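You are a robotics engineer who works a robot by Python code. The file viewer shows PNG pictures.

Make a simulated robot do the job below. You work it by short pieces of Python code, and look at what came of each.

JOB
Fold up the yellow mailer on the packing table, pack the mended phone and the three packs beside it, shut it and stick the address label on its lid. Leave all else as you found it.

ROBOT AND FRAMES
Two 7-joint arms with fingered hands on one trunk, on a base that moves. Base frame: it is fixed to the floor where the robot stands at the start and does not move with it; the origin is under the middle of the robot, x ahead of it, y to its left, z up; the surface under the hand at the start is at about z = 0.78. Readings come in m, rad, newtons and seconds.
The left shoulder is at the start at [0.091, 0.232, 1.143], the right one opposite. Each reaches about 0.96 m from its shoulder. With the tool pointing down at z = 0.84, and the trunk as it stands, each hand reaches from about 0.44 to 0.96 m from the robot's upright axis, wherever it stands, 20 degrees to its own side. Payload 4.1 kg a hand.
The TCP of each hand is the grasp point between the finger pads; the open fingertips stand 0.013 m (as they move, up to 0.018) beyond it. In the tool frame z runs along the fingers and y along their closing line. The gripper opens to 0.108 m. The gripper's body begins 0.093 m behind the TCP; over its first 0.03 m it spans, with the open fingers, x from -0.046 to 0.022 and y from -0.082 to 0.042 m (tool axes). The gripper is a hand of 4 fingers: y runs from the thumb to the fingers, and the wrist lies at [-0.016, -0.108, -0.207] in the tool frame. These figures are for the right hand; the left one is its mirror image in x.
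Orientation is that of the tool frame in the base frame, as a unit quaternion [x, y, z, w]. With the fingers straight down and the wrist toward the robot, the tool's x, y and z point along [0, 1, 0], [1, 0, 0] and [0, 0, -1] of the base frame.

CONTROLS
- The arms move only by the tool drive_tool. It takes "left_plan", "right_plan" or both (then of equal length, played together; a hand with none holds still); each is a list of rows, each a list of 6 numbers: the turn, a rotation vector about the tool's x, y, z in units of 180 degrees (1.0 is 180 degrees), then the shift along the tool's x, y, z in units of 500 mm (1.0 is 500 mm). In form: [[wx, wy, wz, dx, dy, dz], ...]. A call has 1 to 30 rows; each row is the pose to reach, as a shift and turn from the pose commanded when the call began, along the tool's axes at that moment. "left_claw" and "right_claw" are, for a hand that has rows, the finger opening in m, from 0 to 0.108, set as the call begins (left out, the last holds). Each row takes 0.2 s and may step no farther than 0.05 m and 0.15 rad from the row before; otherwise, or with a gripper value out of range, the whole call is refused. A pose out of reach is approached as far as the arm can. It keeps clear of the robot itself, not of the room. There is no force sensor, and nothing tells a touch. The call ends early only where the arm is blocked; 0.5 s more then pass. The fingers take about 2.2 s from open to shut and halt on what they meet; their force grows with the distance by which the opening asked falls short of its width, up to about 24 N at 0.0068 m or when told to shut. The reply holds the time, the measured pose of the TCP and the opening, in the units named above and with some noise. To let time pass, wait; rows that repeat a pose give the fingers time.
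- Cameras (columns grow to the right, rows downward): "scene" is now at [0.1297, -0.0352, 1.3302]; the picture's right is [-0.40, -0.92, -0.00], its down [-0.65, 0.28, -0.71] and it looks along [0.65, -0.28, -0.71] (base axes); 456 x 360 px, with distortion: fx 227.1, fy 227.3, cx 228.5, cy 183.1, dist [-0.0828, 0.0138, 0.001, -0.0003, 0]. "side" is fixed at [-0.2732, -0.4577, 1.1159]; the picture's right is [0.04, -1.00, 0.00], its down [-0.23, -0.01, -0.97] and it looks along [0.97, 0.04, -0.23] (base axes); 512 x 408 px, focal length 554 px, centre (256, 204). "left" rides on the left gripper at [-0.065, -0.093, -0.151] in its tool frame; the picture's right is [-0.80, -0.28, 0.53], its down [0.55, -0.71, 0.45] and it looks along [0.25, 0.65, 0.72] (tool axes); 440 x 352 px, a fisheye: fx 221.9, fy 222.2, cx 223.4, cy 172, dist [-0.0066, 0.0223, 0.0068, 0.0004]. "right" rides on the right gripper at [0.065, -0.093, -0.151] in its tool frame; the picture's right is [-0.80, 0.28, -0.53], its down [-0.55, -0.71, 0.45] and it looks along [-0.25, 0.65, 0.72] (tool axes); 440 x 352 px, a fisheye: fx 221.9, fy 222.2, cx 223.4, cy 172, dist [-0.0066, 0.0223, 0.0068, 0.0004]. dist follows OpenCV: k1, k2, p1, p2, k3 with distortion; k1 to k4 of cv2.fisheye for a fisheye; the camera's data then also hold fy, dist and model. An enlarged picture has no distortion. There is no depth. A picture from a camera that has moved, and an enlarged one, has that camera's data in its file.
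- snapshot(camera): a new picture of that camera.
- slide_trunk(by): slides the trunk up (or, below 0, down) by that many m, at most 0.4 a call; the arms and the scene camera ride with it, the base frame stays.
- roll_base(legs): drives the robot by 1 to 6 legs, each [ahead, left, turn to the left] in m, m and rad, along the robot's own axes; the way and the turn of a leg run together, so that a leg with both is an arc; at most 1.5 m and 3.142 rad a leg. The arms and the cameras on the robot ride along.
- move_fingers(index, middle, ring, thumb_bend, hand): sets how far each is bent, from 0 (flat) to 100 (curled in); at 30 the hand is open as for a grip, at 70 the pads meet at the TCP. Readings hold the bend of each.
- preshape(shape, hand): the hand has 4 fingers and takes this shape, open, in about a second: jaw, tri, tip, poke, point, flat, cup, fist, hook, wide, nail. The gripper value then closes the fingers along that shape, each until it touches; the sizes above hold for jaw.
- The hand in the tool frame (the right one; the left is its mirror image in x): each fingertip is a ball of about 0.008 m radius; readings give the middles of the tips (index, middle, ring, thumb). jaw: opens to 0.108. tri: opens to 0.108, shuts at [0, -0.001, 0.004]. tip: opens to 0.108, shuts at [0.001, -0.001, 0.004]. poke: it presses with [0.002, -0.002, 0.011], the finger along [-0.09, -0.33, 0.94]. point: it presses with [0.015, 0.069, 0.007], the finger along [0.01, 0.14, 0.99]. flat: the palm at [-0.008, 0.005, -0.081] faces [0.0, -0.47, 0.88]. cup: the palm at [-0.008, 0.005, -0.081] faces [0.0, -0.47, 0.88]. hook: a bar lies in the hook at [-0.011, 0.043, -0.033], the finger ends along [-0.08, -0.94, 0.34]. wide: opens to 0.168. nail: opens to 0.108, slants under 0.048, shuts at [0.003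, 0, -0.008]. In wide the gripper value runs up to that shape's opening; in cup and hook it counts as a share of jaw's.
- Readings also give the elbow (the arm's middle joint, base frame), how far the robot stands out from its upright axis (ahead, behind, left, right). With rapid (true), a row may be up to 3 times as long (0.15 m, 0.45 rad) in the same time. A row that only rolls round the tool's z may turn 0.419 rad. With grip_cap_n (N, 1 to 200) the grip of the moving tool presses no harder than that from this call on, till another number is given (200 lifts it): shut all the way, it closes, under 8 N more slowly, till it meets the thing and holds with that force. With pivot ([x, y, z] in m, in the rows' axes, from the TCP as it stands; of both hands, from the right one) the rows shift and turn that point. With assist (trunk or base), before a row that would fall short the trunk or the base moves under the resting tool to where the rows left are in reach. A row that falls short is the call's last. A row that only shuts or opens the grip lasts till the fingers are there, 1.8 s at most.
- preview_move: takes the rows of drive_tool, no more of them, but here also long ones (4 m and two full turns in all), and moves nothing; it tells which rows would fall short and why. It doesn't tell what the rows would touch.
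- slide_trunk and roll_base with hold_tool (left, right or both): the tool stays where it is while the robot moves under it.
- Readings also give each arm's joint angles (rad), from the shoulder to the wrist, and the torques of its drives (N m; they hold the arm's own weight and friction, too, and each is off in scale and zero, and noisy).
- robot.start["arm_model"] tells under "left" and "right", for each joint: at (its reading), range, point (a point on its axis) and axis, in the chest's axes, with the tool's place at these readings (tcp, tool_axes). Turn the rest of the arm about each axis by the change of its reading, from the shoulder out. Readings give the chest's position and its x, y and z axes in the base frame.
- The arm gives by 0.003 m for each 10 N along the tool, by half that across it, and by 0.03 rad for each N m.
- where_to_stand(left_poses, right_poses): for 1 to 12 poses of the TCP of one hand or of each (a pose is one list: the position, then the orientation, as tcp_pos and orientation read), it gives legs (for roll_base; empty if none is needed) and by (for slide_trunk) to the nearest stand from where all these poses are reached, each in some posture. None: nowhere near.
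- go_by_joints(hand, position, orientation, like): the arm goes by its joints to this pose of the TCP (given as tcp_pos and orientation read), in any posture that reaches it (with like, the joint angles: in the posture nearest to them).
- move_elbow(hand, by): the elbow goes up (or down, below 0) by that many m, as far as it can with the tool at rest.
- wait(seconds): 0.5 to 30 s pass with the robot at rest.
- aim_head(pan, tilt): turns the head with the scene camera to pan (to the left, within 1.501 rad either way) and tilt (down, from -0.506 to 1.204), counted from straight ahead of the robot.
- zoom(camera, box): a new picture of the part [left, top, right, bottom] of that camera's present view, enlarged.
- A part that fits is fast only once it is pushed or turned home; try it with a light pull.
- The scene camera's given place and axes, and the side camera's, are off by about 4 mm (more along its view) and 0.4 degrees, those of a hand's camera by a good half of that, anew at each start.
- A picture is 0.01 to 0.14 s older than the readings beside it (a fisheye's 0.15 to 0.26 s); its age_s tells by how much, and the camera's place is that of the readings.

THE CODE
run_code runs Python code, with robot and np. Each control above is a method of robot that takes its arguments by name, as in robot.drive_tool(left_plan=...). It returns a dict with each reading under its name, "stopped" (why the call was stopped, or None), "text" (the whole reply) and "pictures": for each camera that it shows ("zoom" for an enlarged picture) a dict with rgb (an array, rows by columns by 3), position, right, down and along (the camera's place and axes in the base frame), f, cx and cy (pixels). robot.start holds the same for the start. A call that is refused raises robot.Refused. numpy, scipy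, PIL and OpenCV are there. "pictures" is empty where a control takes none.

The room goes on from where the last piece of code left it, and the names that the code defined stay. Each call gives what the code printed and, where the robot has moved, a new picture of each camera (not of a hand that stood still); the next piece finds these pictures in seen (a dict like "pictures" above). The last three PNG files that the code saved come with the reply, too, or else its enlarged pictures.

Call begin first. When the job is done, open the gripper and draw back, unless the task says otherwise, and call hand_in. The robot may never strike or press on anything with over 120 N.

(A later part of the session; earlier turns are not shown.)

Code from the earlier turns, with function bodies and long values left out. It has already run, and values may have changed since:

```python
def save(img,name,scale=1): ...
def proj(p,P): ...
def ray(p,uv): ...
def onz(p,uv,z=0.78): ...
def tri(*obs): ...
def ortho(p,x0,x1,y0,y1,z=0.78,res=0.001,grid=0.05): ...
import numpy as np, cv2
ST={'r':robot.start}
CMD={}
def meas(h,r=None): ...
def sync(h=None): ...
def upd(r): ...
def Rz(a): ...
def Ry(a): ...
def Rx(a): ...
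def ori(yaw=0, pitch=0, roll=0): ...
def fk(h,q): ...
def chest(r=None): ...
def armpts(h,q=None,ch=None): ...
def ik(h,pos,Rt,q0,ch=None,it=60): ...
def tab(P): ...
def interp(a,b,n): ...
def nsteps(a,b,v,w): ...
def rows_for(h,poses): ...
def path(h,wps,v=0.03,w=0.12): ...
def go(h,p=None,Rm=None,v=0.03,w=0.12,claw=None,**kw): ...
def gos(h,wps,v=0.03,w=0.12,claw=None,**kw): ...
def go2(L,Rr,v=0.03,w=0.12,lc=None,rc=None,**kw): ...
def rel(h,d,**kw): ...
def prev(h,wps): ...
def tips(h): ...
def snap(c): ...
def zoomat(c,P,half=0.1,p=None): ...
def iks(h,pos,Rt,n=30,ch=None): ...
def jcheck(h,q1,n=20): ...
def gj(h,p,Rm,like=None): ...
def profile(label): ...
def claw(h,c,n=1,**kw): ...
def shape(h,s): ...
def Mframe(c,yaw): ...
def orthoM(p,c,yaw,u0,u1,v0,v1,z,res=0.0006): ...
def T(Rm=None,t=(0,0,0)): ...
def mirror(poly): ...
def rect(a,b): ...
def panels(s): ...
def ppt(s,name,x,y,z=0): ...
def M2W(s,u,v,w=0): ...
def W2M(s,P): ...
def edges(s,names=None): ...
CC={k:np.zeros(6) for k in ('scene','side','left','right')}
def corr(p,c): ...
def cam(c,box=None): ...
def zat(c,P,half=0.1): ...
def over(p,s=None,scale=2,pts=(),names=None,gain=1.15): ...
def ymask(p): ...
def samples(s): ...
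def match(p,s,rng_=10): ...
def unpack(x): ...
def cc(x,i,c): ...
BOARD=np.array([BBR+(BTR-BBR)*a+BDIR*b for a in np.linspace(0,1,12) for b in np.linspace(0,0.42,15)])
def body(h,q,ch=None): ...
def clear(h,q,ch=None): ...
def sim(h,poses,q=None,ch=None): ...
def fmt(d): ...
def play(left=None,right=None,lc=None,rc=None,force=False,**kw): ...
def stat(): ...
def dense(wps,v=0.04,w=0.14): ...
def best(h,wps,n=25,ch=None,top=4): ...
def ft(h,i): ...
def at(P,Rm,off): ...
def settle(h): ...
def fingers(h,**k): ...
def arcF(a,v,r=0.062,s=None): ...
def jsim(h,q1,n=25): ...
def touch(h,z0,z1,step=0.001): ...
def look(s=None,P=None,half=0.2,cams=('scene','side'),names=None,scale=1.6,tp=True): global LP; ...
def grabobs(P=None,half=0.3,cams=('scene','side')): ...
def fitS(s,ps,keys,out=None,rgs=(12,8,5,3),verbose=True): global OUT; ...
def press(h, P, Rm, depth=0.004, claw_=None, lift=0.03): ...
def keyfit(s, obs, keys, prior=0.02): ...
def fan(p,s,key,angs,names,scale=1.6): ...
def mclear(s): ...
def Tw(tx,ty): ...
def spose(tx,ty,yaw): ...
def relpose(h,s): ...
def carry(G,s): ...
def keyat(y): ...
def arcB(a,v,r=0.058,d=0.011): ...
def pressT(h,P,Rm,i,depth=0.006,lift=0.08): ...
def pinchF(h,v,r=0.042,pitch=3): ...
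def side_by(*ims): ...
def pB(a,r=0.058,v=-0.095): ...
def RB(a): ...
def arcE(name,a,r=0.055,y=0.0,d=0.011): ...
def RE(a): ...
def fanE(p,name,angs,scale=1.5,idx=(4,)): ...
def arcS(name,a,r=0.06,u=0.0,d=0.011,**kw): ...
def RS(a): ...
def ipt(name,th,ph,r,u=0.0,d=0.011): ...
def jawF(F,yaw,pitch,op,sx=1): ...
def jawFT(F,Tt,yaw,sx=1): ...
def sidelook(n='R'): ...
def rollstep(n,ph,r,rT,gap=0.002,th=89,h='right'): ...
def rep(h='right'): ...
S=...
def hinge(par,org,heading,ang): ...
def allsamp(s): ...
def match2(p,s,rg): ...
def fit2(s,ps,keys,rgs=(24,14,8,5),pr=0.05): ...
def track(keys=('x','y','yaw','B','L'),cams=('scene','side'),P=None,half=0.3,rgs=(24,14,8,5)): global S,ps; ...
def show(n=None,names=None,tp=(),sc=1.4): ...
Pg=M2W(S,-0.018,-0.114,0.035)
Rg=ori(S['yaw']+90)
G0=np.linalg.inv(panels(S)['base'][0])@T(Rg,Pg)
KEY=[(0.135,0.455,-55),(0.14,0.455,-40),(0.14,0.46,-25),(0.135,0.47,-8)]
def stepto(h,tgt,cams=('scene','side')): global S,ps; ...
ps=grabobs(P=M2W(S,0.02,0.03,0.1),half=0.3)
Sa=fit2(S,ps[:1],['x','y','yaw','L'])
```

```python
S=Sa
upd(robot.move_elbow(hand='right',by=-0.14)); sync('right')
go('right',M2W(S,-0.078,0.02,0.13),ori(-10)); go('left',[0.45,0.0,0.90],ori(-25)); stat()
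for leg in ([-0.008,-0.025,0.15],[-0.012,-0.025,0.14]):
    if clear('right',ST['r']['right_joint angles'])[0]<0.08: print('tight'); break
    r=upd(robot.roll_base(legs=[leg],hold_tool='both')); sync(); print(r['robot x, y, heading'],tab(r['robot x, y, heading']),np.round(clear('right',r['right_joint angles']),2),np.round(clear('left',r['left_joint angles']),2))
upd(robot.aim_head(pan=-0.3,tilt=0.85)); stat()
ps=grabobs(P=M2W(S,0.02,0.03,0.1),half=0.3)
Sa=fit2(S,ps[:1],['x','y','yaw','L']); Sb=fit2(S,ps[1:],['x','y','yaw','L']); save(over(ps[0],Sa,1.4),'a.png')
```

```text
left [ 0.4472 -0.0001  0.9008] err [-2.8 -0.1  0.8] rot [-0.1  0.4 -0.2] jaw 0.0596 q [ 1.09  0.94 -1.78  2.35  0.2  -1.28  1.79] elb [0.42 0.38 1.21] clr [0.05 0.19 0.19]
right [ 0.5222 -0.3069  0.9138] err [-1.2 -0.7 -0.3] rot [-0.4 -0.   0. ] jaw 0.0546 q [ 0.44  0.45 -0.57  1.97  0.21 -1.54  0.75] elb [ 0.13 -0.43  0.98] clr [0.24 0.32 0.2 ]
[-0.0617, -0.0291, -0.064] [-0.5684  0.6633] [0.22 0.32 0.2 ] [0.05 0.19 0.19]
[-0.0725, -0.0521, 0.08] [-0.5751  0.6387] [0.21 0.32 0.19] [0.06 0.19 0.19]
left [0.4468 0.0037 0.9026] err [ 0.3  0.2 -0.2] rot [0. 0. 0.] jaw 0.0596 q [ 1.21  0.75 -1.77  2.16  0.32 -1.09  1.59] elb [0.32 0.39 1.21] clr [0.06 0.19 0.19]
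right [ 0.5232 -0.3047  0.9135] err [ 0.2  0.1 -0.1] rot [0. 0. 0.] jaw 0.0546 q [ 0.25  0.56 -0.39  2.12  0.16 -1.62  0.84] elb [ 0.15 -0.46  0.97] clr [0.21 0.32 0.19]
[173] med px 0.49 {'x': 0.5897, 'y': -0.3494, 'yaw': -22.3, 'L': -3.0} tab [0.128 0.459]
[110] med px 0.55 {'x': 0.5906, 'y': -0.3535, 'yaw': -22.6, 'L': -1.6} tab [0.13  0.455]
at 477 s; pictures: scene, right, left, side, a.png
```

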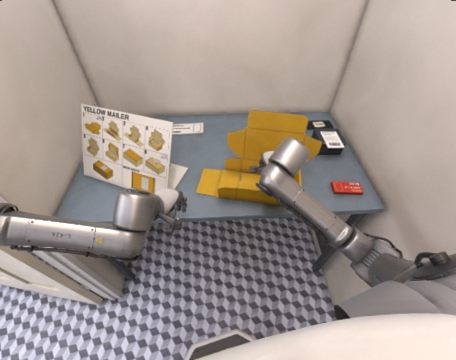

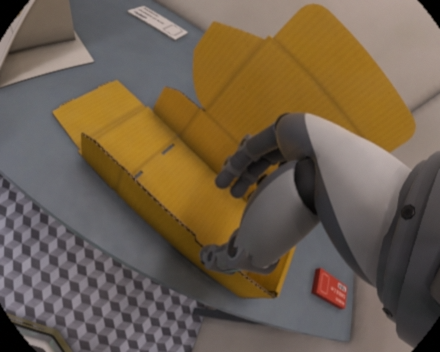

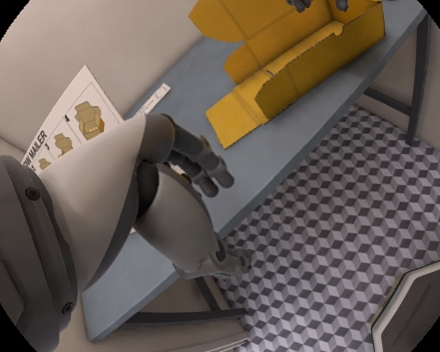

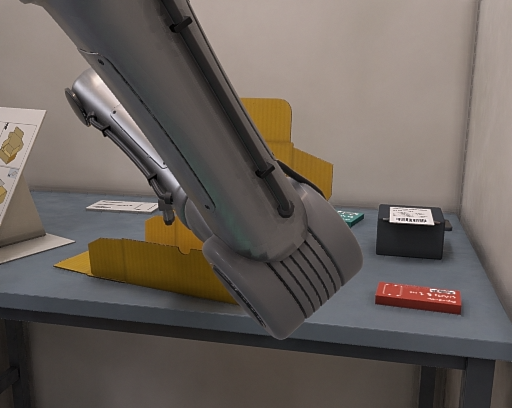

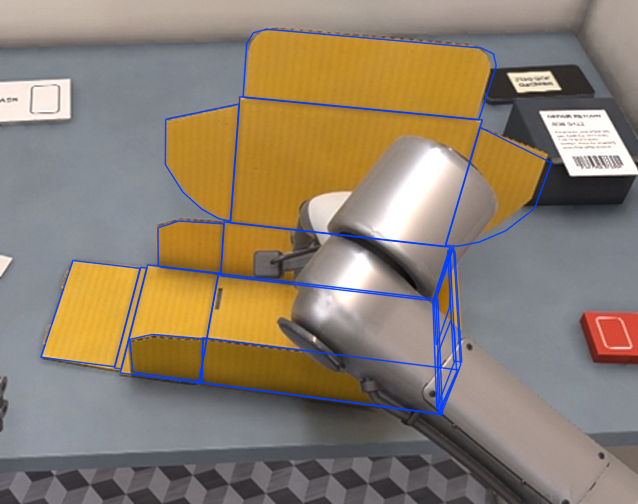

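```python
SIDE=np.eye(4); CC0=CC['side'].copy()
def corr_side(p):
    q=corr0(p,CC0); q['position']=SIDE[:3,:3]@q['position']+SIDE[:3,3]
    for k in ('right','down','along'): q[k]=SIDE[:3,:3]@q[k]
    return q
corr0=corr
def corr(p,c): return corr_side(p) if c is CC['side'] else corr0(p,c)
def reg_side(keys=('x','y','yaw','B','L'),cams=('scene','left','right')):
    global SIDE,S
    track(keys,cams,rgs=(14,8,5)); Sb=fit2(S,[zat('side',M2W(S,0.02,0.03,0.1),0.3)],['x','y','yaw'],rgs=(14,8,5))
    D=T(Rz(S['yaw']),(S['x'],S['y'],0))@np.linalg.inv(T(Rz(Sb['yaw']),(Sb['x'],Sb['y'],0))); SIDE=D@SIDE
    print('side shift at box',np.round([S['x']-Sb['x'],S['y']-Sb['y'],S['yaw']-Sb['yaw']],4))
S=Sa; reg_side(('x','y','yaw','B','L','F'))
upd(robot.move_elbow(hand='left',by=-0.1)); sync('left')
go('left',[0.42,0.09,0.87],ori(-10)); stat()
Pg=ppt(S,'F',0.040,-0.035,-0.0015); Rg=ori(S['yaw'],2)
G0=np.linalg.inv(panels(S)['base'][0])@T(Rg,Pg)
KEY=[(0.135,0.46,-8),(0.135,0.475,10),(0.13,0.51,28),(0.122,0.56,46),(0.113,0.60,64),(0.105,0.62,80)]
print(fmt(sim('right',path('right',[(Pg+[0,0,0.08],Rg),(Pg,Rg)]+[carry(G0,spose(*k)) for k in KEY]))),[mclear(spose(*k))['board'] for k in KEY])
go('right',Pg+[0,0,0.08],Rg,claw=0.05); settle('right'); go('right',Pg,Rg,v=0.015); rep(); claw('right',0.0,3,grip_cap_n=22); rep()
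save(over(cam('right'),S,1.3),'a.png')
```

```text
[164, 138, 190] med px 0.57 {'x': 0.5885, 'y': -0.3496, 'yaw': -22.2, 'B': 87.7, 'L': -3.2, 'F': 87.6} tab [0.127 0.459]
[115] med px 0.58 {'x': 0.5903, 'y': -0.3531, 'yaw': -22.7} tab [0.129 0.456]
side shift at box [-0.0018  0.0035  0.4245]
left [0.4225 0.0892 0.8681] err [ 2.5 -0.8 -1.9] rot [ 0.2 -0.  -0.1] jaw 0.0596 q [ 0.7   0.83 -1.37  2.23  0.18 -1.32  1.4 ] elb [0.2  0.44 1.09] clr [0.02 0.21 0.17]
right [ 0.5232 -0.3044  0.9136] err [0.2 0.4 0. ] rot [0. 0. 0.] jaw 0.0546 q [ 0.25  0.56 -0.39  2.11  0.16 -1.62  0.84] elb [ 0.15 -0.46  0.97] clr [0.21 0.32 0.19]
err 0.000 lim 0.318 wall 0.109 board 0.243 table 0.102 q [ 0.62  0.94 -0.84  1.65  1.56 -0.92 -0.8 ] [0.068, 0.083, 0.112, 0.142, 0.13, 0.084]
0.0508 [[-0.044, 0.043, 0.034], [-0.043, 0.024, 0.034], [-0.043, 0.005, 0.038], [-0.109, 0.032, 0.033]] err [-0.1 -0.8 -1.4] [ 2.1 -0.9 -1.4]
0.0001 [[-0.073, 0.04, 0.034], [-0.074, 0.024, 0.034], [-0.075, 0.006, 0.038], [-0.087, 0.035, 0.034]] err [-0.3 -0.7 -1.3] [ 2.  -0.9 -1.4]
at 488 s; pictures: scene, right, left, side, a.png
```

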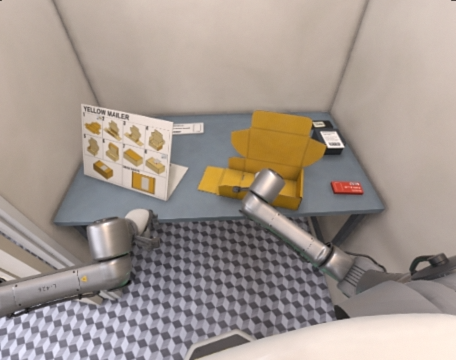

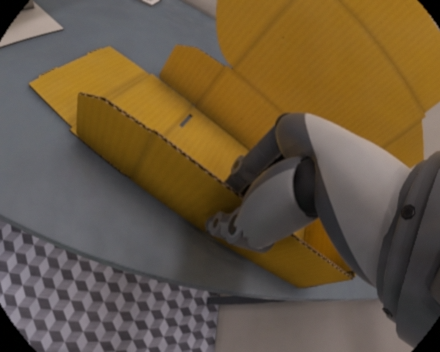

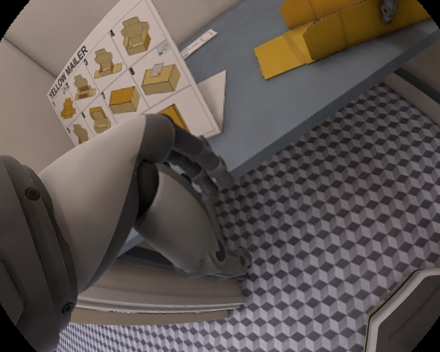

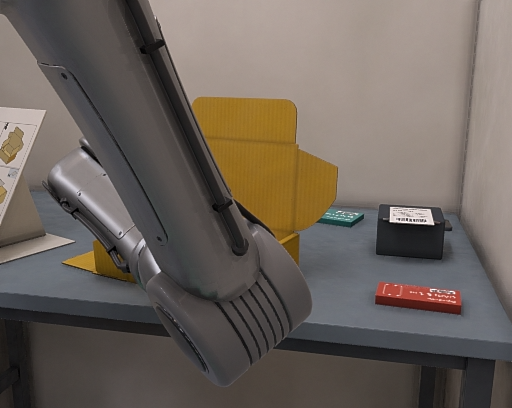

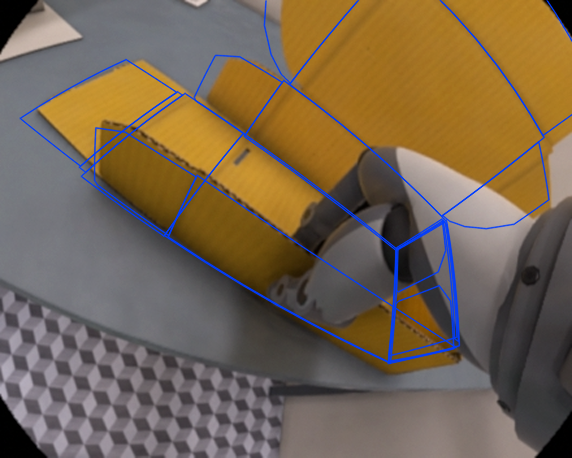

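```python
p=cam('scene'); print('door frame foot',[np.round(tab(onz(p,uv,0)),2) for uv in [(100,302),(115,297),(125,293)]])
track(('x','y','yaw'),('scene','right'))
for k in KEY:
    if stepto('right',spose(*k),cams=('scene','side'))>18: break
stat(); show()
```

```text
door frame foot [array([-0.08,  1.42]), array([-0.05,  1.33]), array([-0.03,  1.27])]
[171, 115] med px 0.61 {'x': 0.5838, 'y': -0.3538, 'yaw': -26.4} tab [0.123 0.454]
[169, 102] med px 0.58 {'x': 0.5935, 'y': -0.3578, 'yaw': -12.7} tab [0.133 0.451]
    hand-mailer 8.9 board 0.073
[157, 154] med px 0.53 {'x': 0.5986, 'y': -0.328, 'yaw': 15.0} tab [0.133 0.482]
    hand-mailer 3.9 board 0.09
[156, 188] med px 0.56 {'x': 0.5985, 'y': -0.3017, 'yaw': 27.6} tab [0.129 0.508]
    hand-mailer 4.3 board 0.113
[141, 150] med px 0.62 {'x': 0.6054, 'y': -0.253, 'yaw': 43.2} tab [0.127 0.557]
    hand-mailer 7.1 board 0.135
[119, 139] med px 0.60 {'x': 0.5937, 'y': -0.208, 'yaw': 66.6} tab [0.108 0.599]
    hand-mailer 4.5 board 0.127
[112, 125] med px 0.86 {'x': 0.5942, 'y': -0.1904, 'yaw': 79.2} tab [0.105 0.616]
    hand-mailer 5.3 board 0.088
left [0.4203 0.089  0.8685] err [ 0.3 -1.  -1.5] rot [ 0.2 -0.  -0.1] jaw 0.0596 q [ 0.7   0.83 -1.37  2.23  0.18 -1.32  1.4 ] elb [0.2  0.45 1.09] clr [0.02 0.21 0.17]
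right [ 0.5443 -0.2542  0.8213] err [-0.7 -2.2 -1.3] rot [-0.1 -0.  -0.4] jaw 0.0001 q [ 0.61  0.92 -0.82  1.64  1.58 -0.99 -0.88] elb [ 0.25 -0.53  1.11] clr [0.15 0.24 0.11]
at 502 s; pictures: scene, right, side, a.png
```

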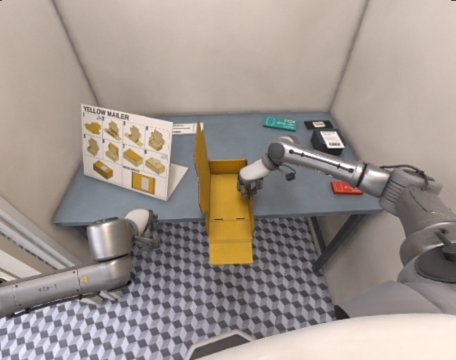

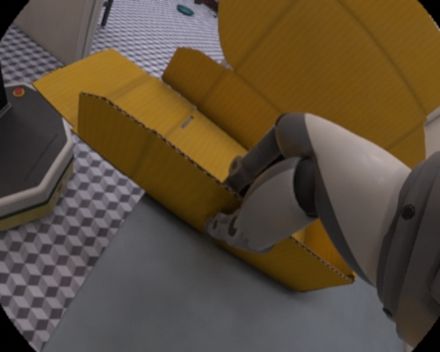

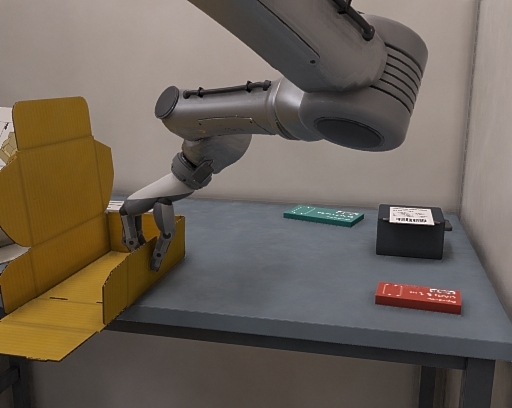

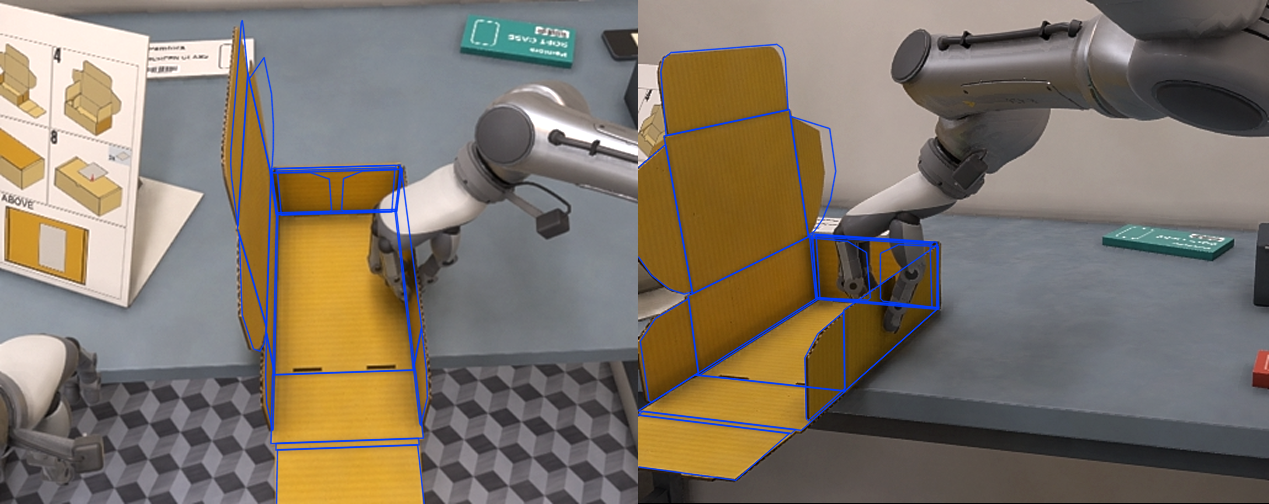

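```python
def clear(h,q,ch=None):
    P,r_=body(h,q,ch); t=tab(P)
    lw=np.hypot(np.maximum(0,1.28-t[:,1]),np.maximum(0,-0.15-t[:,0]))-r_
    wall=min((t[:,1]+0.012-r_).min(),(0.71-t[:,0]-r_).min(),lw.min(),(np.linalg.norm(P-[-0.273,-0.458,1.116],axis=1)-r_-0.02).min())
    board=(np.linalg.norm(P[:,None]-BOARD[None],axis=2)-r_[:,None]).min()
    dt=np.hypot(np.maximum(0,-t[:,0]),np.maximum(0,P[:,2]-0.781))-r_
    return wall,board,dt.min()
claw('right',0.045,3); rel('right',[0,0,0.07],v=0.02)
shape('left','flat'); upd(robot.wait(seconds=1.5)); fingers('left',middle=95,ring=95); upd(robot.wait(seconds=3)); print(ST['r']['left_fingertips'])
S['DR']=-4; track(('x','y','yaw','B','L','F'),('scene','side','right')); YL=S['yaw']-90
press('right',M2W(S,-0.008,-0.05),ori(YL+80),0.009,0.05,lift=0.11); stat()
offL=ft('left',0)
def REL(a): return ori(YL-np.interp(a,[0,90,140],[35,20,5]),14)
RFL=ori(YL-10,14)
wl=[at(arcE('BL',-30),REL(0),offL)]+[at(arcE('BL',a),REL(a),offL) for a in range(0,141,20)]+[at(M2W(S,0.03,0.215,0.04),RFL,offL),at(M2W(S,-0.105,0.215,0.04),RFL,offL)]+[at(arcE('FL',a),RFL,offL) for a in range(0,141,20)]
print(fmt(sim('left',path('left',wl)))); print(prev('left',wl)[:300]); _=best('left',wl,top=3); show(1)
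```

```text
[[-0.0122, 0.1032, -0.0261], [0.0113, -0.02, -0.0343], [0.0255, -0.0235, -0.0353], [-0.0148, 0.0544, -0.0296]]
[120, 142, 177] med px 0.63 {'x': 0.5875, 'y': -0.1887, 'yaw': 83.0, 'B': 87.4, 'L': -2.7, 'F': 88.5} tab [0.098 0.617]
right press err [1.3 0.5 7.7] tipz [0.7917 0.7919 0.796  0.7922]
left [0.4194 0.0899 0.8678] err [-0.6 -0.1 -2.2] rot [ 0.2 -0.  -0.1] fingers 0.0357 q [ 0.7   0.83 -1.37  2.23  0.18 -1.32  1.4 ] elb [0.2  0.44 1.09] clr [0.18 0.21 0.17]
right [ 0.6375 -0.2022  0.7958] err [1.3 0.5 7.7] rot [ 0.2 -0.4 -0.4] jaw 0.0506 q [ 0.78  0.68 -0.89  1.29  1.46 -0.91 -0.75] elb [ 0.31 -0.45  1.09] clr [0.25 0.16 0.08]
err 0.000 lim 0.321 wall 0.189 board 0.206 table 0.079 q [ 0.5   0.12 -1.4   1.56 -0.36 -1.19  1.33]
every row is in reach
left fingertips at the last pose, as now bent (base frame): [[0.507, -0.213, 0.821], [0.399, -0.156, 0.818], [0.401, -0.139, 0.824], [0.459, -0.2, 0.812]]
left q0 [ 0.63  0.77 -1.6   1.9  -0.35 -0.64  1.37] elb [0.18 0.43 1.05] err 0.000 lim 0.413 wall 0.205 board 0.210 table 0.079 q [ 0.6   0.15 -1.5   1.57 -0.31 -1.22  1.45]
left q0 [ 0.65  0.77 -1.62  1.9  -0.36 -0.64  1.4 ] elb [0.19 0.43 1.06] err 0.000 lim 0.414 wall 0.201 board 0.210 table 0.079 q [ 0.61  0.15 -1.51  1.58 -0.3  -1.22  1.47]
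left q0 [ 0.5   0.74 -1.45  1.92 -0.24 -0.64  1.14] elb [0.15 0.43 1.03] err 0.000 lim 0.394 wall 0.240 board 0.210 table 0.079 q [ 0.46  0.1  -1.36  1.55 -0.38 -1.17  1.28]
at 516 s; pictures: scene, right, left, side, a.png
```

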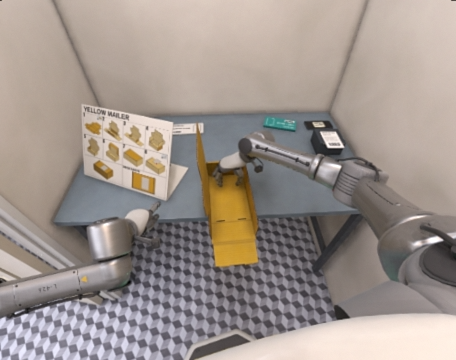

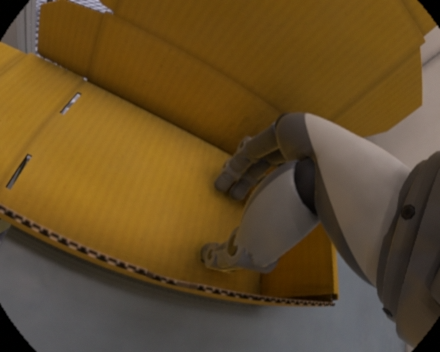

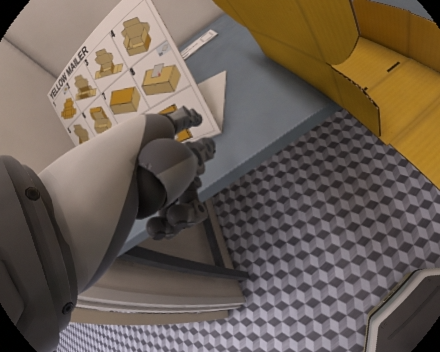

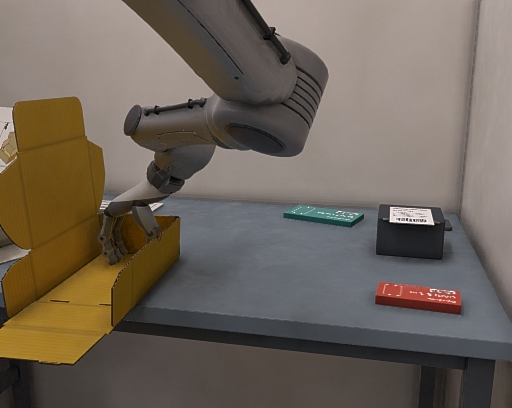

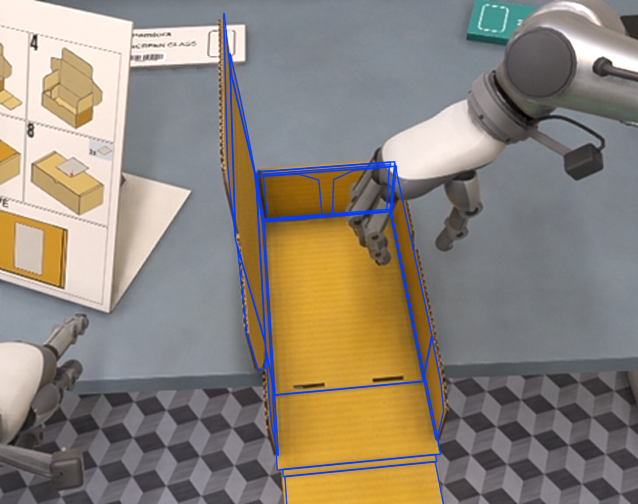

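```python
rel('right',[0,0,0.02],v=0.01); press('right',M2W(S,-0.003,-0.015),ori(YL+32),0.009,0.09,lift=0.03)
track(('x','y','yaw','B'),('scene','side'),rgs=(12,6)); YL=S['yaw']-90
gos('left',[at(arcE('BL',-35),REL(0),offL)],v=0.025); settle('left')
gos('left',[at(arcE('BL',a),REL(a),offL) for a in range(-10,101,10)],v=0.01,w=0.06)
S['BL']=100; track(('x','y','yaw'),('scene','side'),rgs=(12,6))
gos('left',[at(arcE('BL',a),REL(a),offL) for a in (110,120,130,139)],v=0.008,w=0.06)
i1=fanE(zat('scene',M2W(S,0.02,0.1,0.04),0.12),'BL',range(110,170,15))
gos('left',[at(arcE('BL',a),REL(a),offL) for a in (125,110,95,80,60)],v=0.01,w=0.06)
S['BL']=90; track(('x','y','yaw','B'),('scene','side'),rgs=(12,6))
save(side_by(i1,fanE(zat('scene',M2W(S,0.02,0.1,0.04),0.12),'BL',range(60,121,15))),'a.png')
```

```text
right press err [3.  0.6 8.3] tipz [0.7918 0.7925 0.7969 0.7917]
[108, 129] med px 0.43 {'x': 0.5886, 'y': -0.1893, 'yaw': 83.2, 'B': 87.4} tab [0.1   0.617]
[102, 143] med px 0.47 {'x': 0.589, 'y': -0.1894, 'yaw': 83.2} tab [0.1   0.617]
[116, 142] med px 0.51 {'x': 0.5888, 'y': -0.1893, 'yaw': 83.2, 'B': 87.4} tab [0.1   0.617]
at 534 s; pictures: scene, right, left, side, a.png
```

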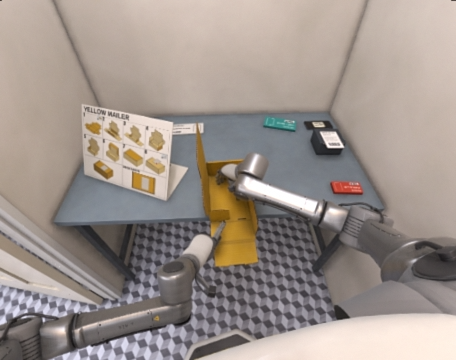

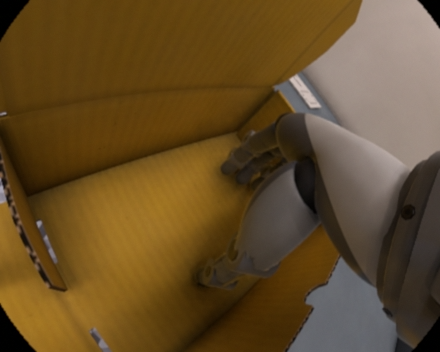

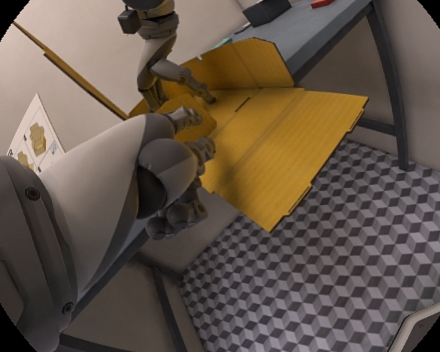

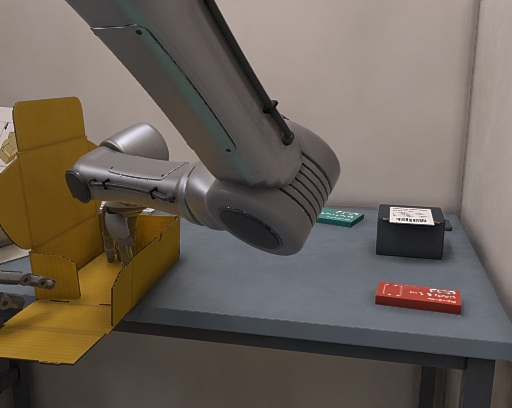

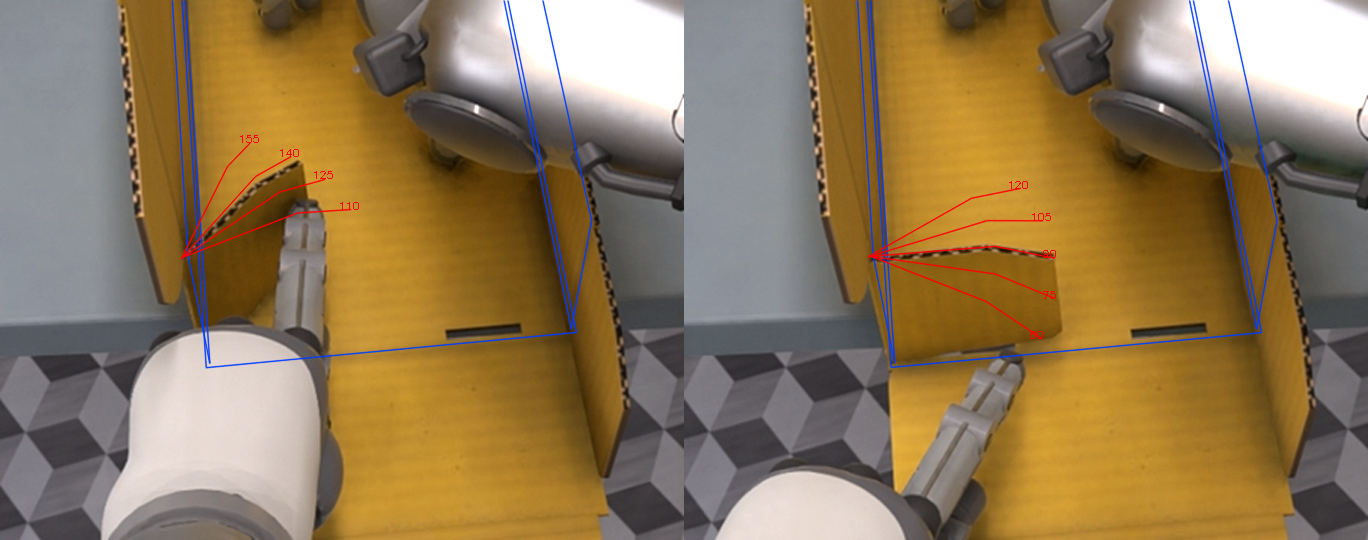

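```python
RFL=ori(YL-10,14)
gos('left',[at(M2W(S,0.03,0.215,0.04),RFL,offL),at(M2W(S,-0.108,0.215,0.04),RFL,offL),at(arcE('FL',-22,0.058),RFL,offL)],v=0.02); settle('left')
gos('left',[at(arcE('FL',a,0.056 if a<50 else 0.053),RFL,offL) for a in range(-10,101,10)],v=0.01,w=0.06)
gos('left',[at(arcE('FL',a,0.053),RFL,offL) for a in (110,120,130,139)],v=0.008,w=0.06)
i1=fanE(zat('scene',M2W(S,-0.02,0.1,0.04),0.12),'FL',range(110,170,15))
gos('left',[at(arcE('FL',a,0.053),RFL,offL) for a in (125,110,95,80,65)]+[at(M2W(S,-0.01,0.2,0.06),RFL,offL)],v=0.01,w=0.06)
S['FL']=90; track(('x','y','yaw','B'),('scene','side'),rgs=(12,6)); stat()
save(side_by(i1,fanE(zat('scene',M2W(S,-0.02,0.1,0.04),0.12),'FL',range(60,121,15))),'a.png')
```

```text
[128, 135] med px 0.58 {'x': 0.5889, 'y': -0.1893, 'yaw': 83.2, 'B': 87.4} tab [0.1   0.617]
left [ 0.3018 -0.1357  0.7933] err [-1.   0.9 -0.5] rot [-0.3 -0.1  0.2] fingers 0.0352 q [ 0.3   0.23 -1.5   1.88 -0.55 -1.37  1.31] elb [0.09 0.25 0.92] clr [0.36 0.34 0.19]
right [ 0.6058 -0.1926  0.7951] err [3.7 0.9 8. ] rot [-0.5 -0.8  0.4] jaw 0.0902 q [ 0.5   0.61 -0.79  1.62  0.45 -0.96  0.54] elb [ 0.24 -0.45  1.01] clr [0.23 0.18 0.08]
at 548 s; pictures: scene, left, side, a.png
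```

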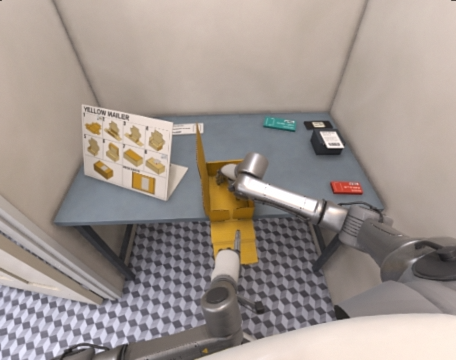

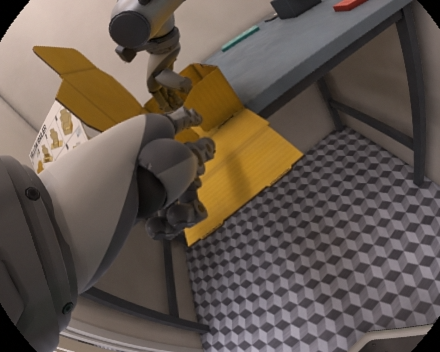

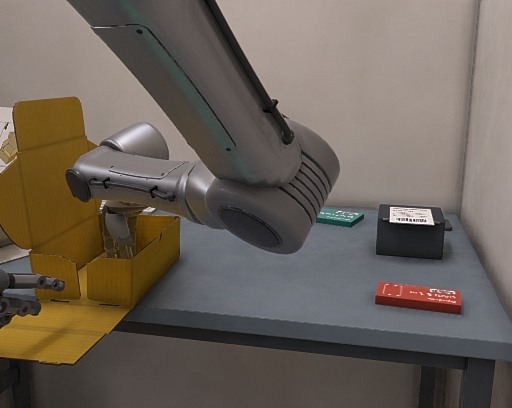

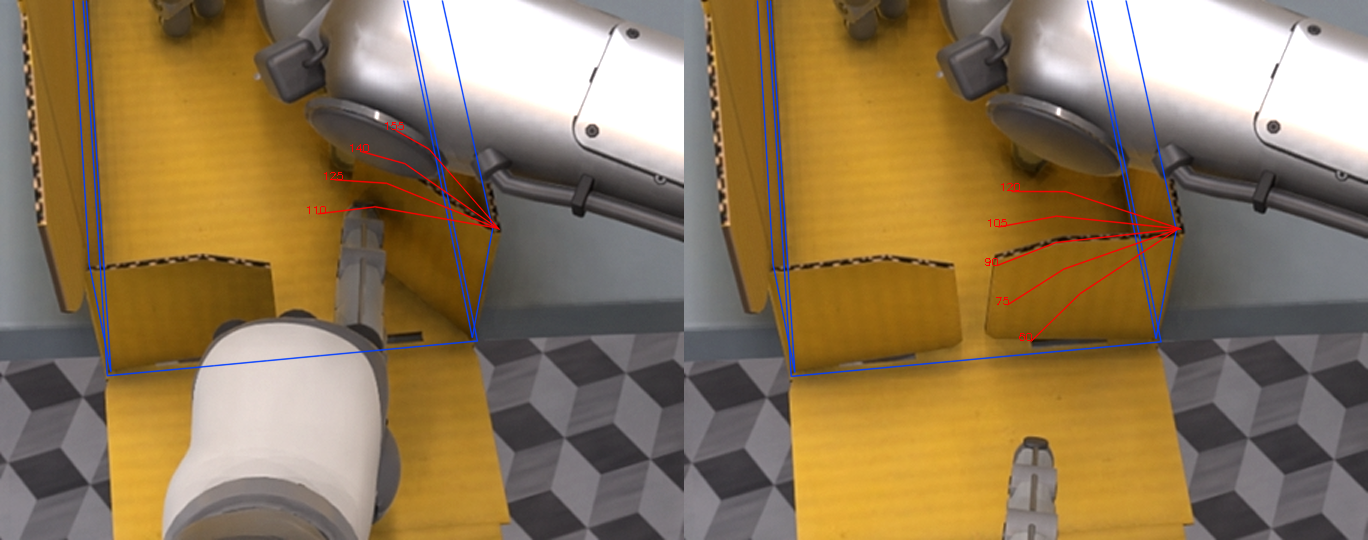

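```python
gos('left',[at(M2W(S,0.14,0.24,0.07),ori(YL-35,14),offL)],v=0.025)
rel('right',[0,0,0.02],v=0.01); claw('right',0.05,2); press('right',M2W(S,-0.008,-0.05),ori(YL+80),0.009,0.05,lift=0.03)
track(('x','y','yaw'),('scene','side'),rgs=(12,6)); YL=S['yaw']-90
def RSL(a): return ori(YL-np.interp(a,[0,90],[62,50]),np.interp(a,[0,30,90],[33,28,12]))
w=[at(M2W(S,0.13,0.21,0.03),RSL(0),offL),at(M2W(S,0.12,0.195,-0.03),RSL(0),offL),at(M2W(S,0.03,0.177,-0.027),RSL(0),offL)]
print(W2M(S,arcS('SL',0,u=0.03)),fmt(sim('left',path('left',w+[at(arcS('SL',a,u=0.03),RSL(a),offL) for a in range(0,91,15)]))))
gos('left',w[:2],v=0.02); settle('left'); stat(); gos('left',w[2:],v=0.015)
gos('left',[at(arcS('SL',a,u=0.03),RSL(a),offL) for a in range(0,91,10)],v=0.01,w=0.06)
S['SL']=88; stat(); print(W2M(S,tips('left'))[0])
track(('x','y','yaw'),('scene','side'),rgs=(12,6)); show()
```

```text
right press err [0.6 1.9 7.9] tipz [0.791  0.7904 0.7949 0.7933]
[132, 156] med px 0.55 {'x': 0.5891, 'y': -0.1892, 'yaw': 83.2} tab [0.1   0.617]
[ 0.03    0.1772 -0.011 ] err 0.000 lim 0.468 wall 0.134 board 0.187 table 0.078 q [ 1.01  0.64 -1.85  1.77 -0.21 -0.44  1.47]
left [0.3953 0.024  0.6753] err [ 0.3 -0.9 -0.7] rot [-0.1 -0.   0.2] fingers 0.0352 q [ 0.28  0.55 -1.09  1.21 -0.48  0.51  0.86] elb [0.09 0.37 0.96] clr [0.25 0.19 0.1 ]
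right [ 0.6382 -0.2014  0.7954] err [0.6 1.8 8.3] rot [0.2 0.1 0. ] jaw 0.0501 q [ 0.8   0.68 -0.91  1.26  1.5  -0.91 -0.78] elb [ 0.32 -0.45  1.1 ] clr [0.25 0.16 0.08]
left [ 0.4247 -0.0581  0.796 ] err [-0.1 -0.3  0.4] rot [ 0.  -0.3 -0.3] fingers 0.0335 q [ 0.98  0.65 -1.81  1.79 -0.19 -0.45  1.4 ] elb [0.29 0.37 1.12] clr [0.14 0.2  0.1 ]
right [ 0.6377 -0.2024  0.7956] err [0.1 0.8 8.5] rot [-0.1  0.   0. ] jaw 0.0485 q [ 0.8   0.68 -0.92  1.26  1.49 -0.91 -0.77] elb [ 0.32 -0.45  1.1 ] clr [0.25 0.16 0.08]
[0.0282 0.1296 0.0563]
[126, 140] med px 0.74 {'x': 0.5881, 'y': -0.1891, 'yaw': 83.2} tab [0.099 0.617]
at 567 s; pictures: scene, right, left, side, a.png
```

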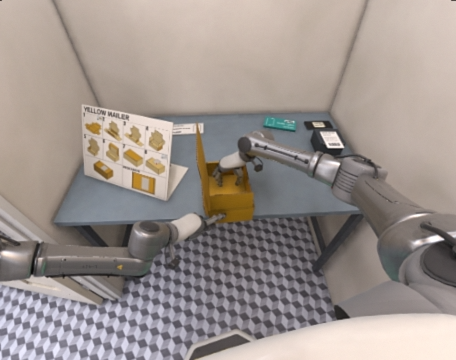

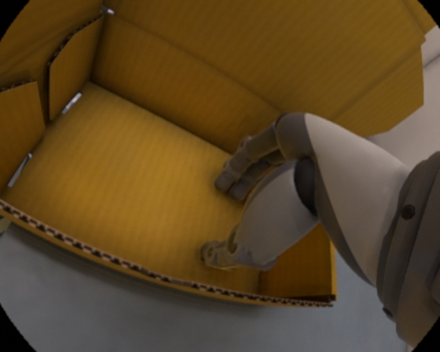

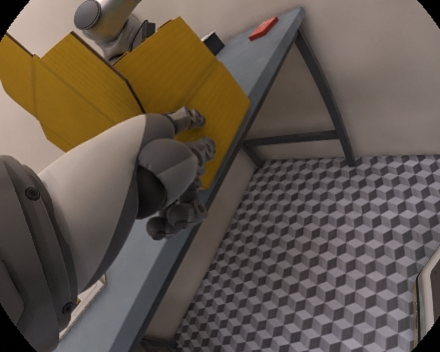

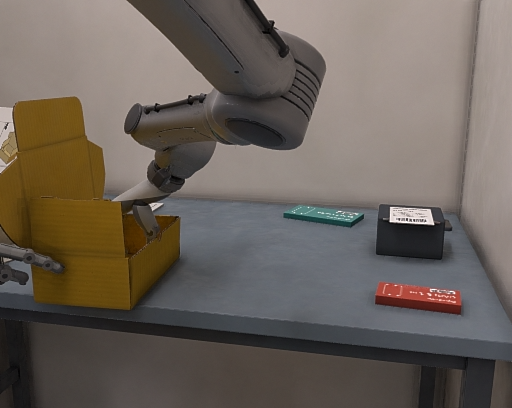

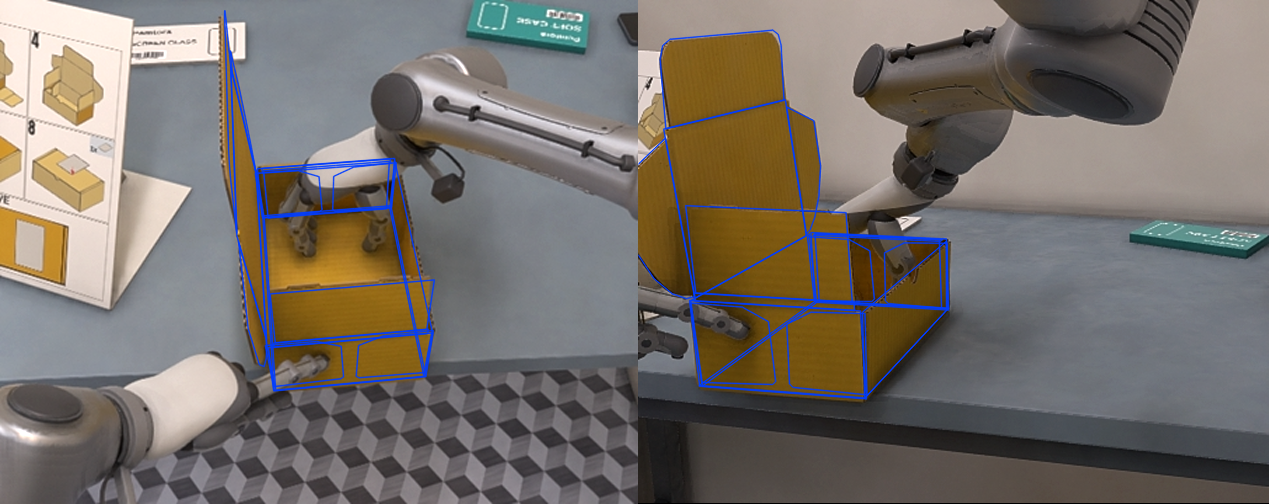

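```python
gos('left',[at(arcS('SL',a,u=0.03),RSL(a),offL) for a in (75,60,45,35)]+[at(M2W(S,0.10,0.23,0.02),RSL(40),offL)],v=0.015,w=0.08)
gos('left',[at(M2W(S,0.10,0.27,0.08),ori(YL-35,25),offL)])
shape('left','jaw'); upd(robot.wait(seconds=3)); print(ST['r']['left_fingertips']); stat()
S['SL']=52
jl=lambda F,yaw,pitch,op: jawF(F,yaw,pitch,op,-1)
P0=at(M2W(S,0.09,0.26,0.10),ori(YL-20,45),[0.01,0.062,0.004])
w=[P0,jl(ipt('L',52,0,0.05,d=0.05),YL-12,48,0.108),jl(ipt('L',72,20,0.048),YL-5,55,0.108),jl(ipt('L',78,45,0.048),YL,55,0.108),jl(ipt('L',90,115,0.055),YL,25,0.064),jl(ipt('L',90,180,0.06),YL,-5,0.012)]
print(fmt(sim('left',path('left',w)))); _=best('left',w,top=3); print(prev('left',w)[:400])
```

```text
[[-0.0085, 0.0611, 0.0033], [0.0101, 0.0622, 0.0036], [0.0261, 0.0615, 0.0004], [0.0074, -0.0607, 0.0026]]
left [0.2797 0.0063 0.7961] err [ 1.1 -0.2 -0.7] rot [-0.1  0.2 -0.1] jaw 0.1055 q [ 0.14  0.78 -1.34  2.05 -0.75 -0.56  1.26] elb [0.02 0.44 1.  ] clr [0.36 0.33 0.24]
right [ 0.6381 -0.2019  0.7956] err [0.5 1.3 8.5] rot [ 0.1 -0.1  0. ] jaw 0.0493 q [ 0.81  0.69 -0.93  1.26  1.52 -0.9  -0.78] elb [ 0.32 -0.45  1.1 ] clr [0.25 0.16 0.08]
err 0.000 lim 0.020 wall 0.395 board 0.220 table 0.083 q [ 0.35 -0.38 -0.71  1.29 -0.39 -1.34  0.69]
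left q0 [ 0.92  0.43 -2.05  2.25  2.28  1.71 -1.36] elb [0.28 0.31 1.07] err 0.000 lim 0.020 wall 0.185 board 0.220 table 0.083 q [ 0.39 -0.3  -0.45  1.44  2.84  1.39 -2.74]
left q0 [-0.43  0.25 -0.58  2.02 -2.75  0.11  2.73] elb [-0.17  0.25  0.93] err 0.000 lim 0.020 wall 0.452 board 0.220 table 0.083 q [ 0.35 -0.38 -0.71  1.29 -0.39 -1.34  0.69]
left q0 [-0.27  0.39 -0.94  1.89 -1.55 -0.36  1.62] elb [-0.12  0.3   0.93] err 0.000 lim 0.020 wall 0.489 board 0.220 table 0.083 q [ 0.35 -0.38 -0.71  1.29 -0.39 -1.34  0.69]
every row is in reach
left fingertips at the last pose, as now bent (base frame): [[0.532, -0.202, 0.796], [0.535, -0.183, 0.796], [0.538, -0.166, 0.8], [0.414, -0.171, 0.809]]
at 576 s; pictures: scene, left, side
```

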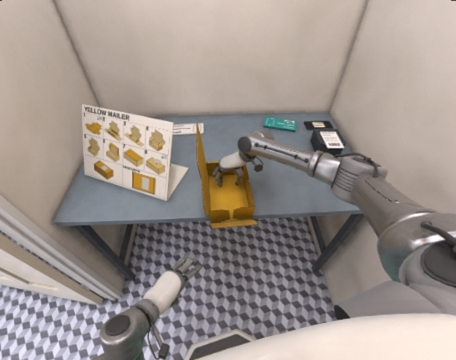

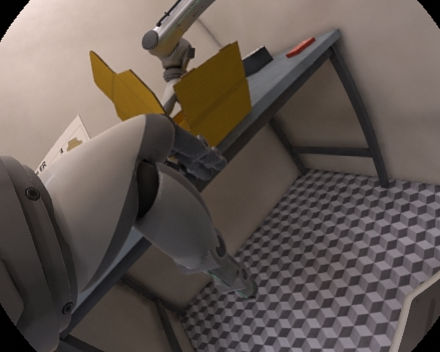

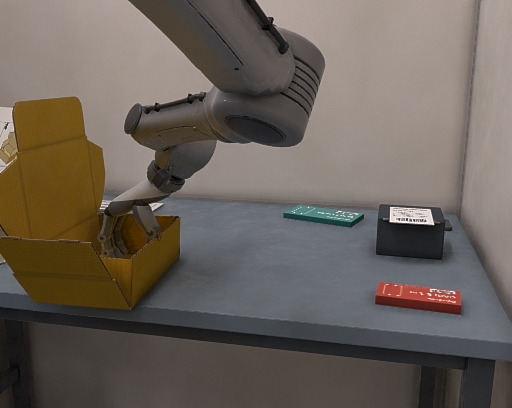

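```python
gos('left',[P0],v=0.025); upd(robot.move_elbow(hand='left',by=0.06)); sync('left')
gos('left',[w[1]],v=0.02); settle('left'); stat()
gos('left',[jl(ipt('L',52,0,0.048),YL-8,50,0.108),jl(ipt('L',62,10,0.048),YL-6,53,0.108),jl(ipt('L',72,20,0.048),YL-4,55,0.108),jl(ipt('L',76,33,0.048),YL-2,55,0.108),jl(ipt('L',78,45,0.048),YL,55,0.108)],v=0.008,w=0.06)
claw('left',0.108,1,grip_cap_n=200)
for ph,r,rT,gap in [(55,0.05,0.035,0.015),(70,0.052,0.038,0.006),(85,0.054,0.04,0.003),(100,0.055,0.04,0.002),(115,0.056,0.038,0.001)]: rollstep('L',ph,r,rT,gap,h='left')
S.update(SL=89,IL=110); stat(); nm=['SL','IL','QL','base']; tp=list(tips('left'))
save(side_by(over(zat('scene',M2W(S,0.0,0.1,0.08),0.16),S,1.4,tp,nm),over(zat('side',M2W(S,0.0,0.1,0.08),0.13),S,1.23,tp,nm)),'a.png')
```

```text
left [ 0.3048 -0.1566  0.8162] err [-0.9 -0.8  0.1] rot [ 0.2  0.2 -0.2] jaw 0.1055 q [ 0.39  0.25 -1.74  1.61 -1.2  -1.34  1.83] elb [0.12 0.26 0.93] clr [0.34 0.38 0.23]
right [ 0.6385 -0.2018  0.7961] err [0.9 1.4 9. ] rot [ 0.6 -0.1 -0.1] jaw 0.049 q [ 0.8   0.69 -0.92  1.26  1.52 -0.9  -0.78] elb [ 0.32 -0.45  1.1 ] clr [0.25 0.16 0.08]
ph 55 op 0.092 pitch 56 meas op 0.089 [[-0.003, 0.08, 0.121], [-0.006, 0.141, 0.033]] err [ 1.  -2.3  0.7]
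ph 70 op 0.083 pitch 50 meas op 0.0821 [[-0.001, 0.071, 0.111], [-0.005, 0.134, 0.036]] err [-0.5 -0.6  0.9]
ph 85 op 0.076 pitch 41 meas op 0.074 [[-0.001, 0.062, 0.099], [-0.007, 0.132, 0.038]] err [-0.6 -1.   1. ]
ph 100 op 0.069 pitch 32 meas op 0.0683 [[-0.002, 0.058, 0.082], [-0.006, 0.131, 0.038]] err [-0.4 -0.6  1.3]
ph 115 op 0.062 pitch 24 meas op 0.0561 [[-0.002, 0.062, 0.068], [-0.007, 0.128, 0.039]] err [-1.5 -0.3  1.9]
left [ 0.4912 -0.188   0.8403] err [-1.5 -0.3  1.9] rot [-0.3 -0.  -0. ] jaw 0.0561 q [ 0.58  0.02 -1.32  1.46 -0.5  -1.28  1.45] elb [0.2  0.17 0.96] clr [0.35 0.24 0.12]
right [ 0.6393 -0.2021  0.7966] err [1.7 1.1 9.5] rot [0.4 0.1 0.1] jaw 0.05 q [ 0.81  0.69 -0.93  1.26  1.52 -0.9  -0.78] elb [ 0.32 -0.45  1.1 ] clr [0.25 0.16 0.08]
at 593 s; pictures: scene, left, side, a.png
```

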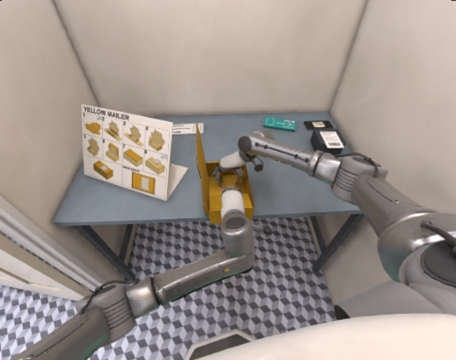

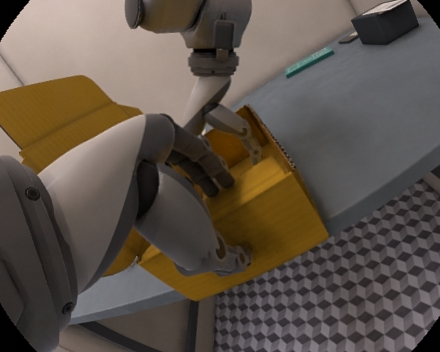

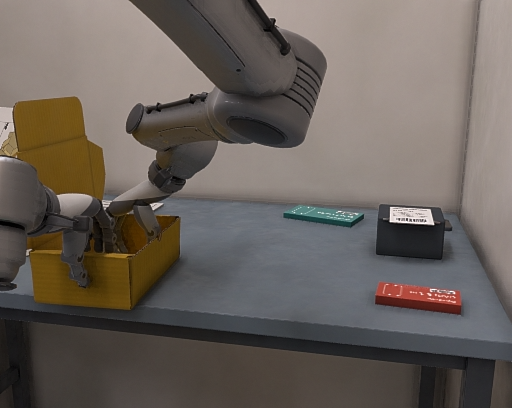

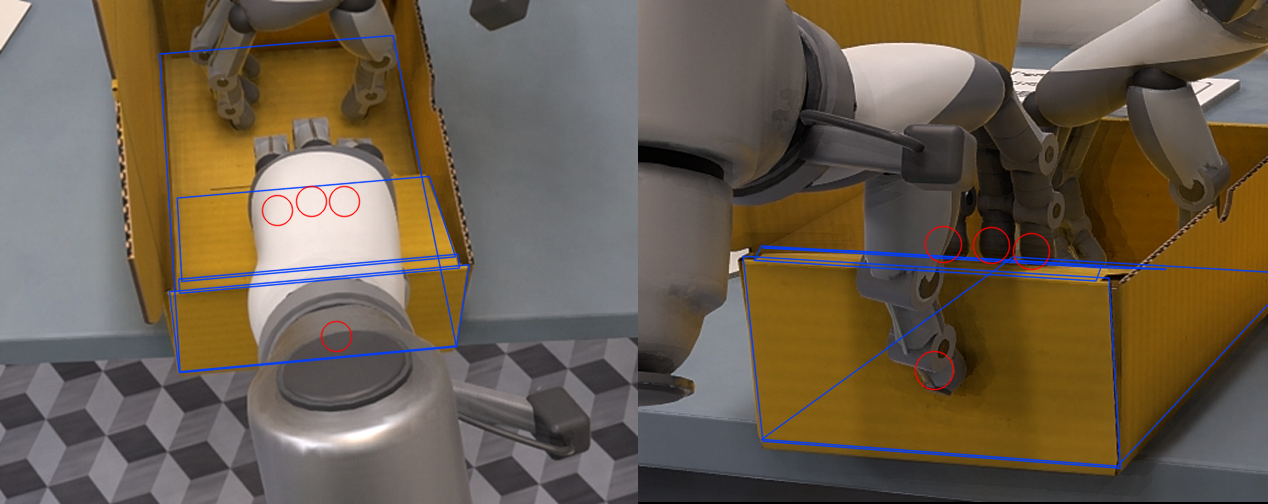

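```python
for ph,r,rT,gap in [(130,0.057,0.036,0.0),(143,0.059,0.030,0.0),(153,0.061,0.024,0.001)]: rollstep('L',ph,r,rT,gap,h='left')
def rep(h='right'): print(ST['r'][h+'_opening'],np.round(W2M(S,tips(h)),3).tolist(),'err',np.round((meas(h)[0]-CMD[h][0])*1e3,1))
yaw=S['yaw']-90
go('left',M2W(S,-0.009,0.104,0.019),ori(yaw,-2),v=0.003,w=0.05,claw=0.040); rep('left')
go('left',M2W(S,-0.009,0.110,0.018),ori(yaw,-2),v=0.002,w=0.03,claw=0.028); rep('left')
go('left',M2W(S,-0.009,0.113,0.020),ori(yaw,3),v=0.002,w=0.03,claw=0.0); rep('left')
go('left',M2W(S,-0.009,0.114,0.022),ori(yaw,10),v=0.002,w=0.03); rep('left')
S.update(SL=90,IL=180)
save(over(zat('right',M2W(S,0,0.1,0.02),0.07),None,1.45,gain=1.4),'a.png')
```

```text
ph 130 op 0.053 pitch 16 meas op 0.0496 [[-0.001, 0.065, 0.054], [-0.007, 0.128, 0.037]] err [-1.2 -0.2  2.3]
ph 143 op 0.045 pitch 11 meas op 0.0432 [[-0.003, 0.07, 0.041], [-0.009, 0.127, 0.032]] err [-0.7 -1.   3.3]
ph 153 op 0.039 pitch 9 meas op 0.0357 [[-0.002, 0.082, 0.033], [-0.01, 0.127, 0.027]] err [-2.4 -0.3  3.1]
0.0386 [[-0.02, 0.079, 0.015], [-0.001, 0.078, 0.016], [0.016, 0.079, 0.019], [-0.009, 0.129, 0.019]] err [-0.5 -1.9  1.1]
0.0285 [[-0.019, 0.088, 0.014], [0.0, 0.087, 0.016], [0.017, 0.088, 0.018], [-0.01, 0.127, 0.018]] err [ 1.1 -1.5  1.1]
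0.0185 [[-0.018, 0.101, 0.017], [0.0, 0.1, 0.019], [0.017, 0.1, 0.022], [-0.011, 0.128, 0.018]] err [-2.7 -0.5 -0.2]
0.0106 [[-0.019, 0.105, 0.019], [-0.001, 0.103, 0.02], [0.016, 0.103, 0.023], [-0.011, 0.124, 0.017]] err [-1.3 -1.9 -1.9]
at 601 s; pictures: scene, left, side, a.png
```

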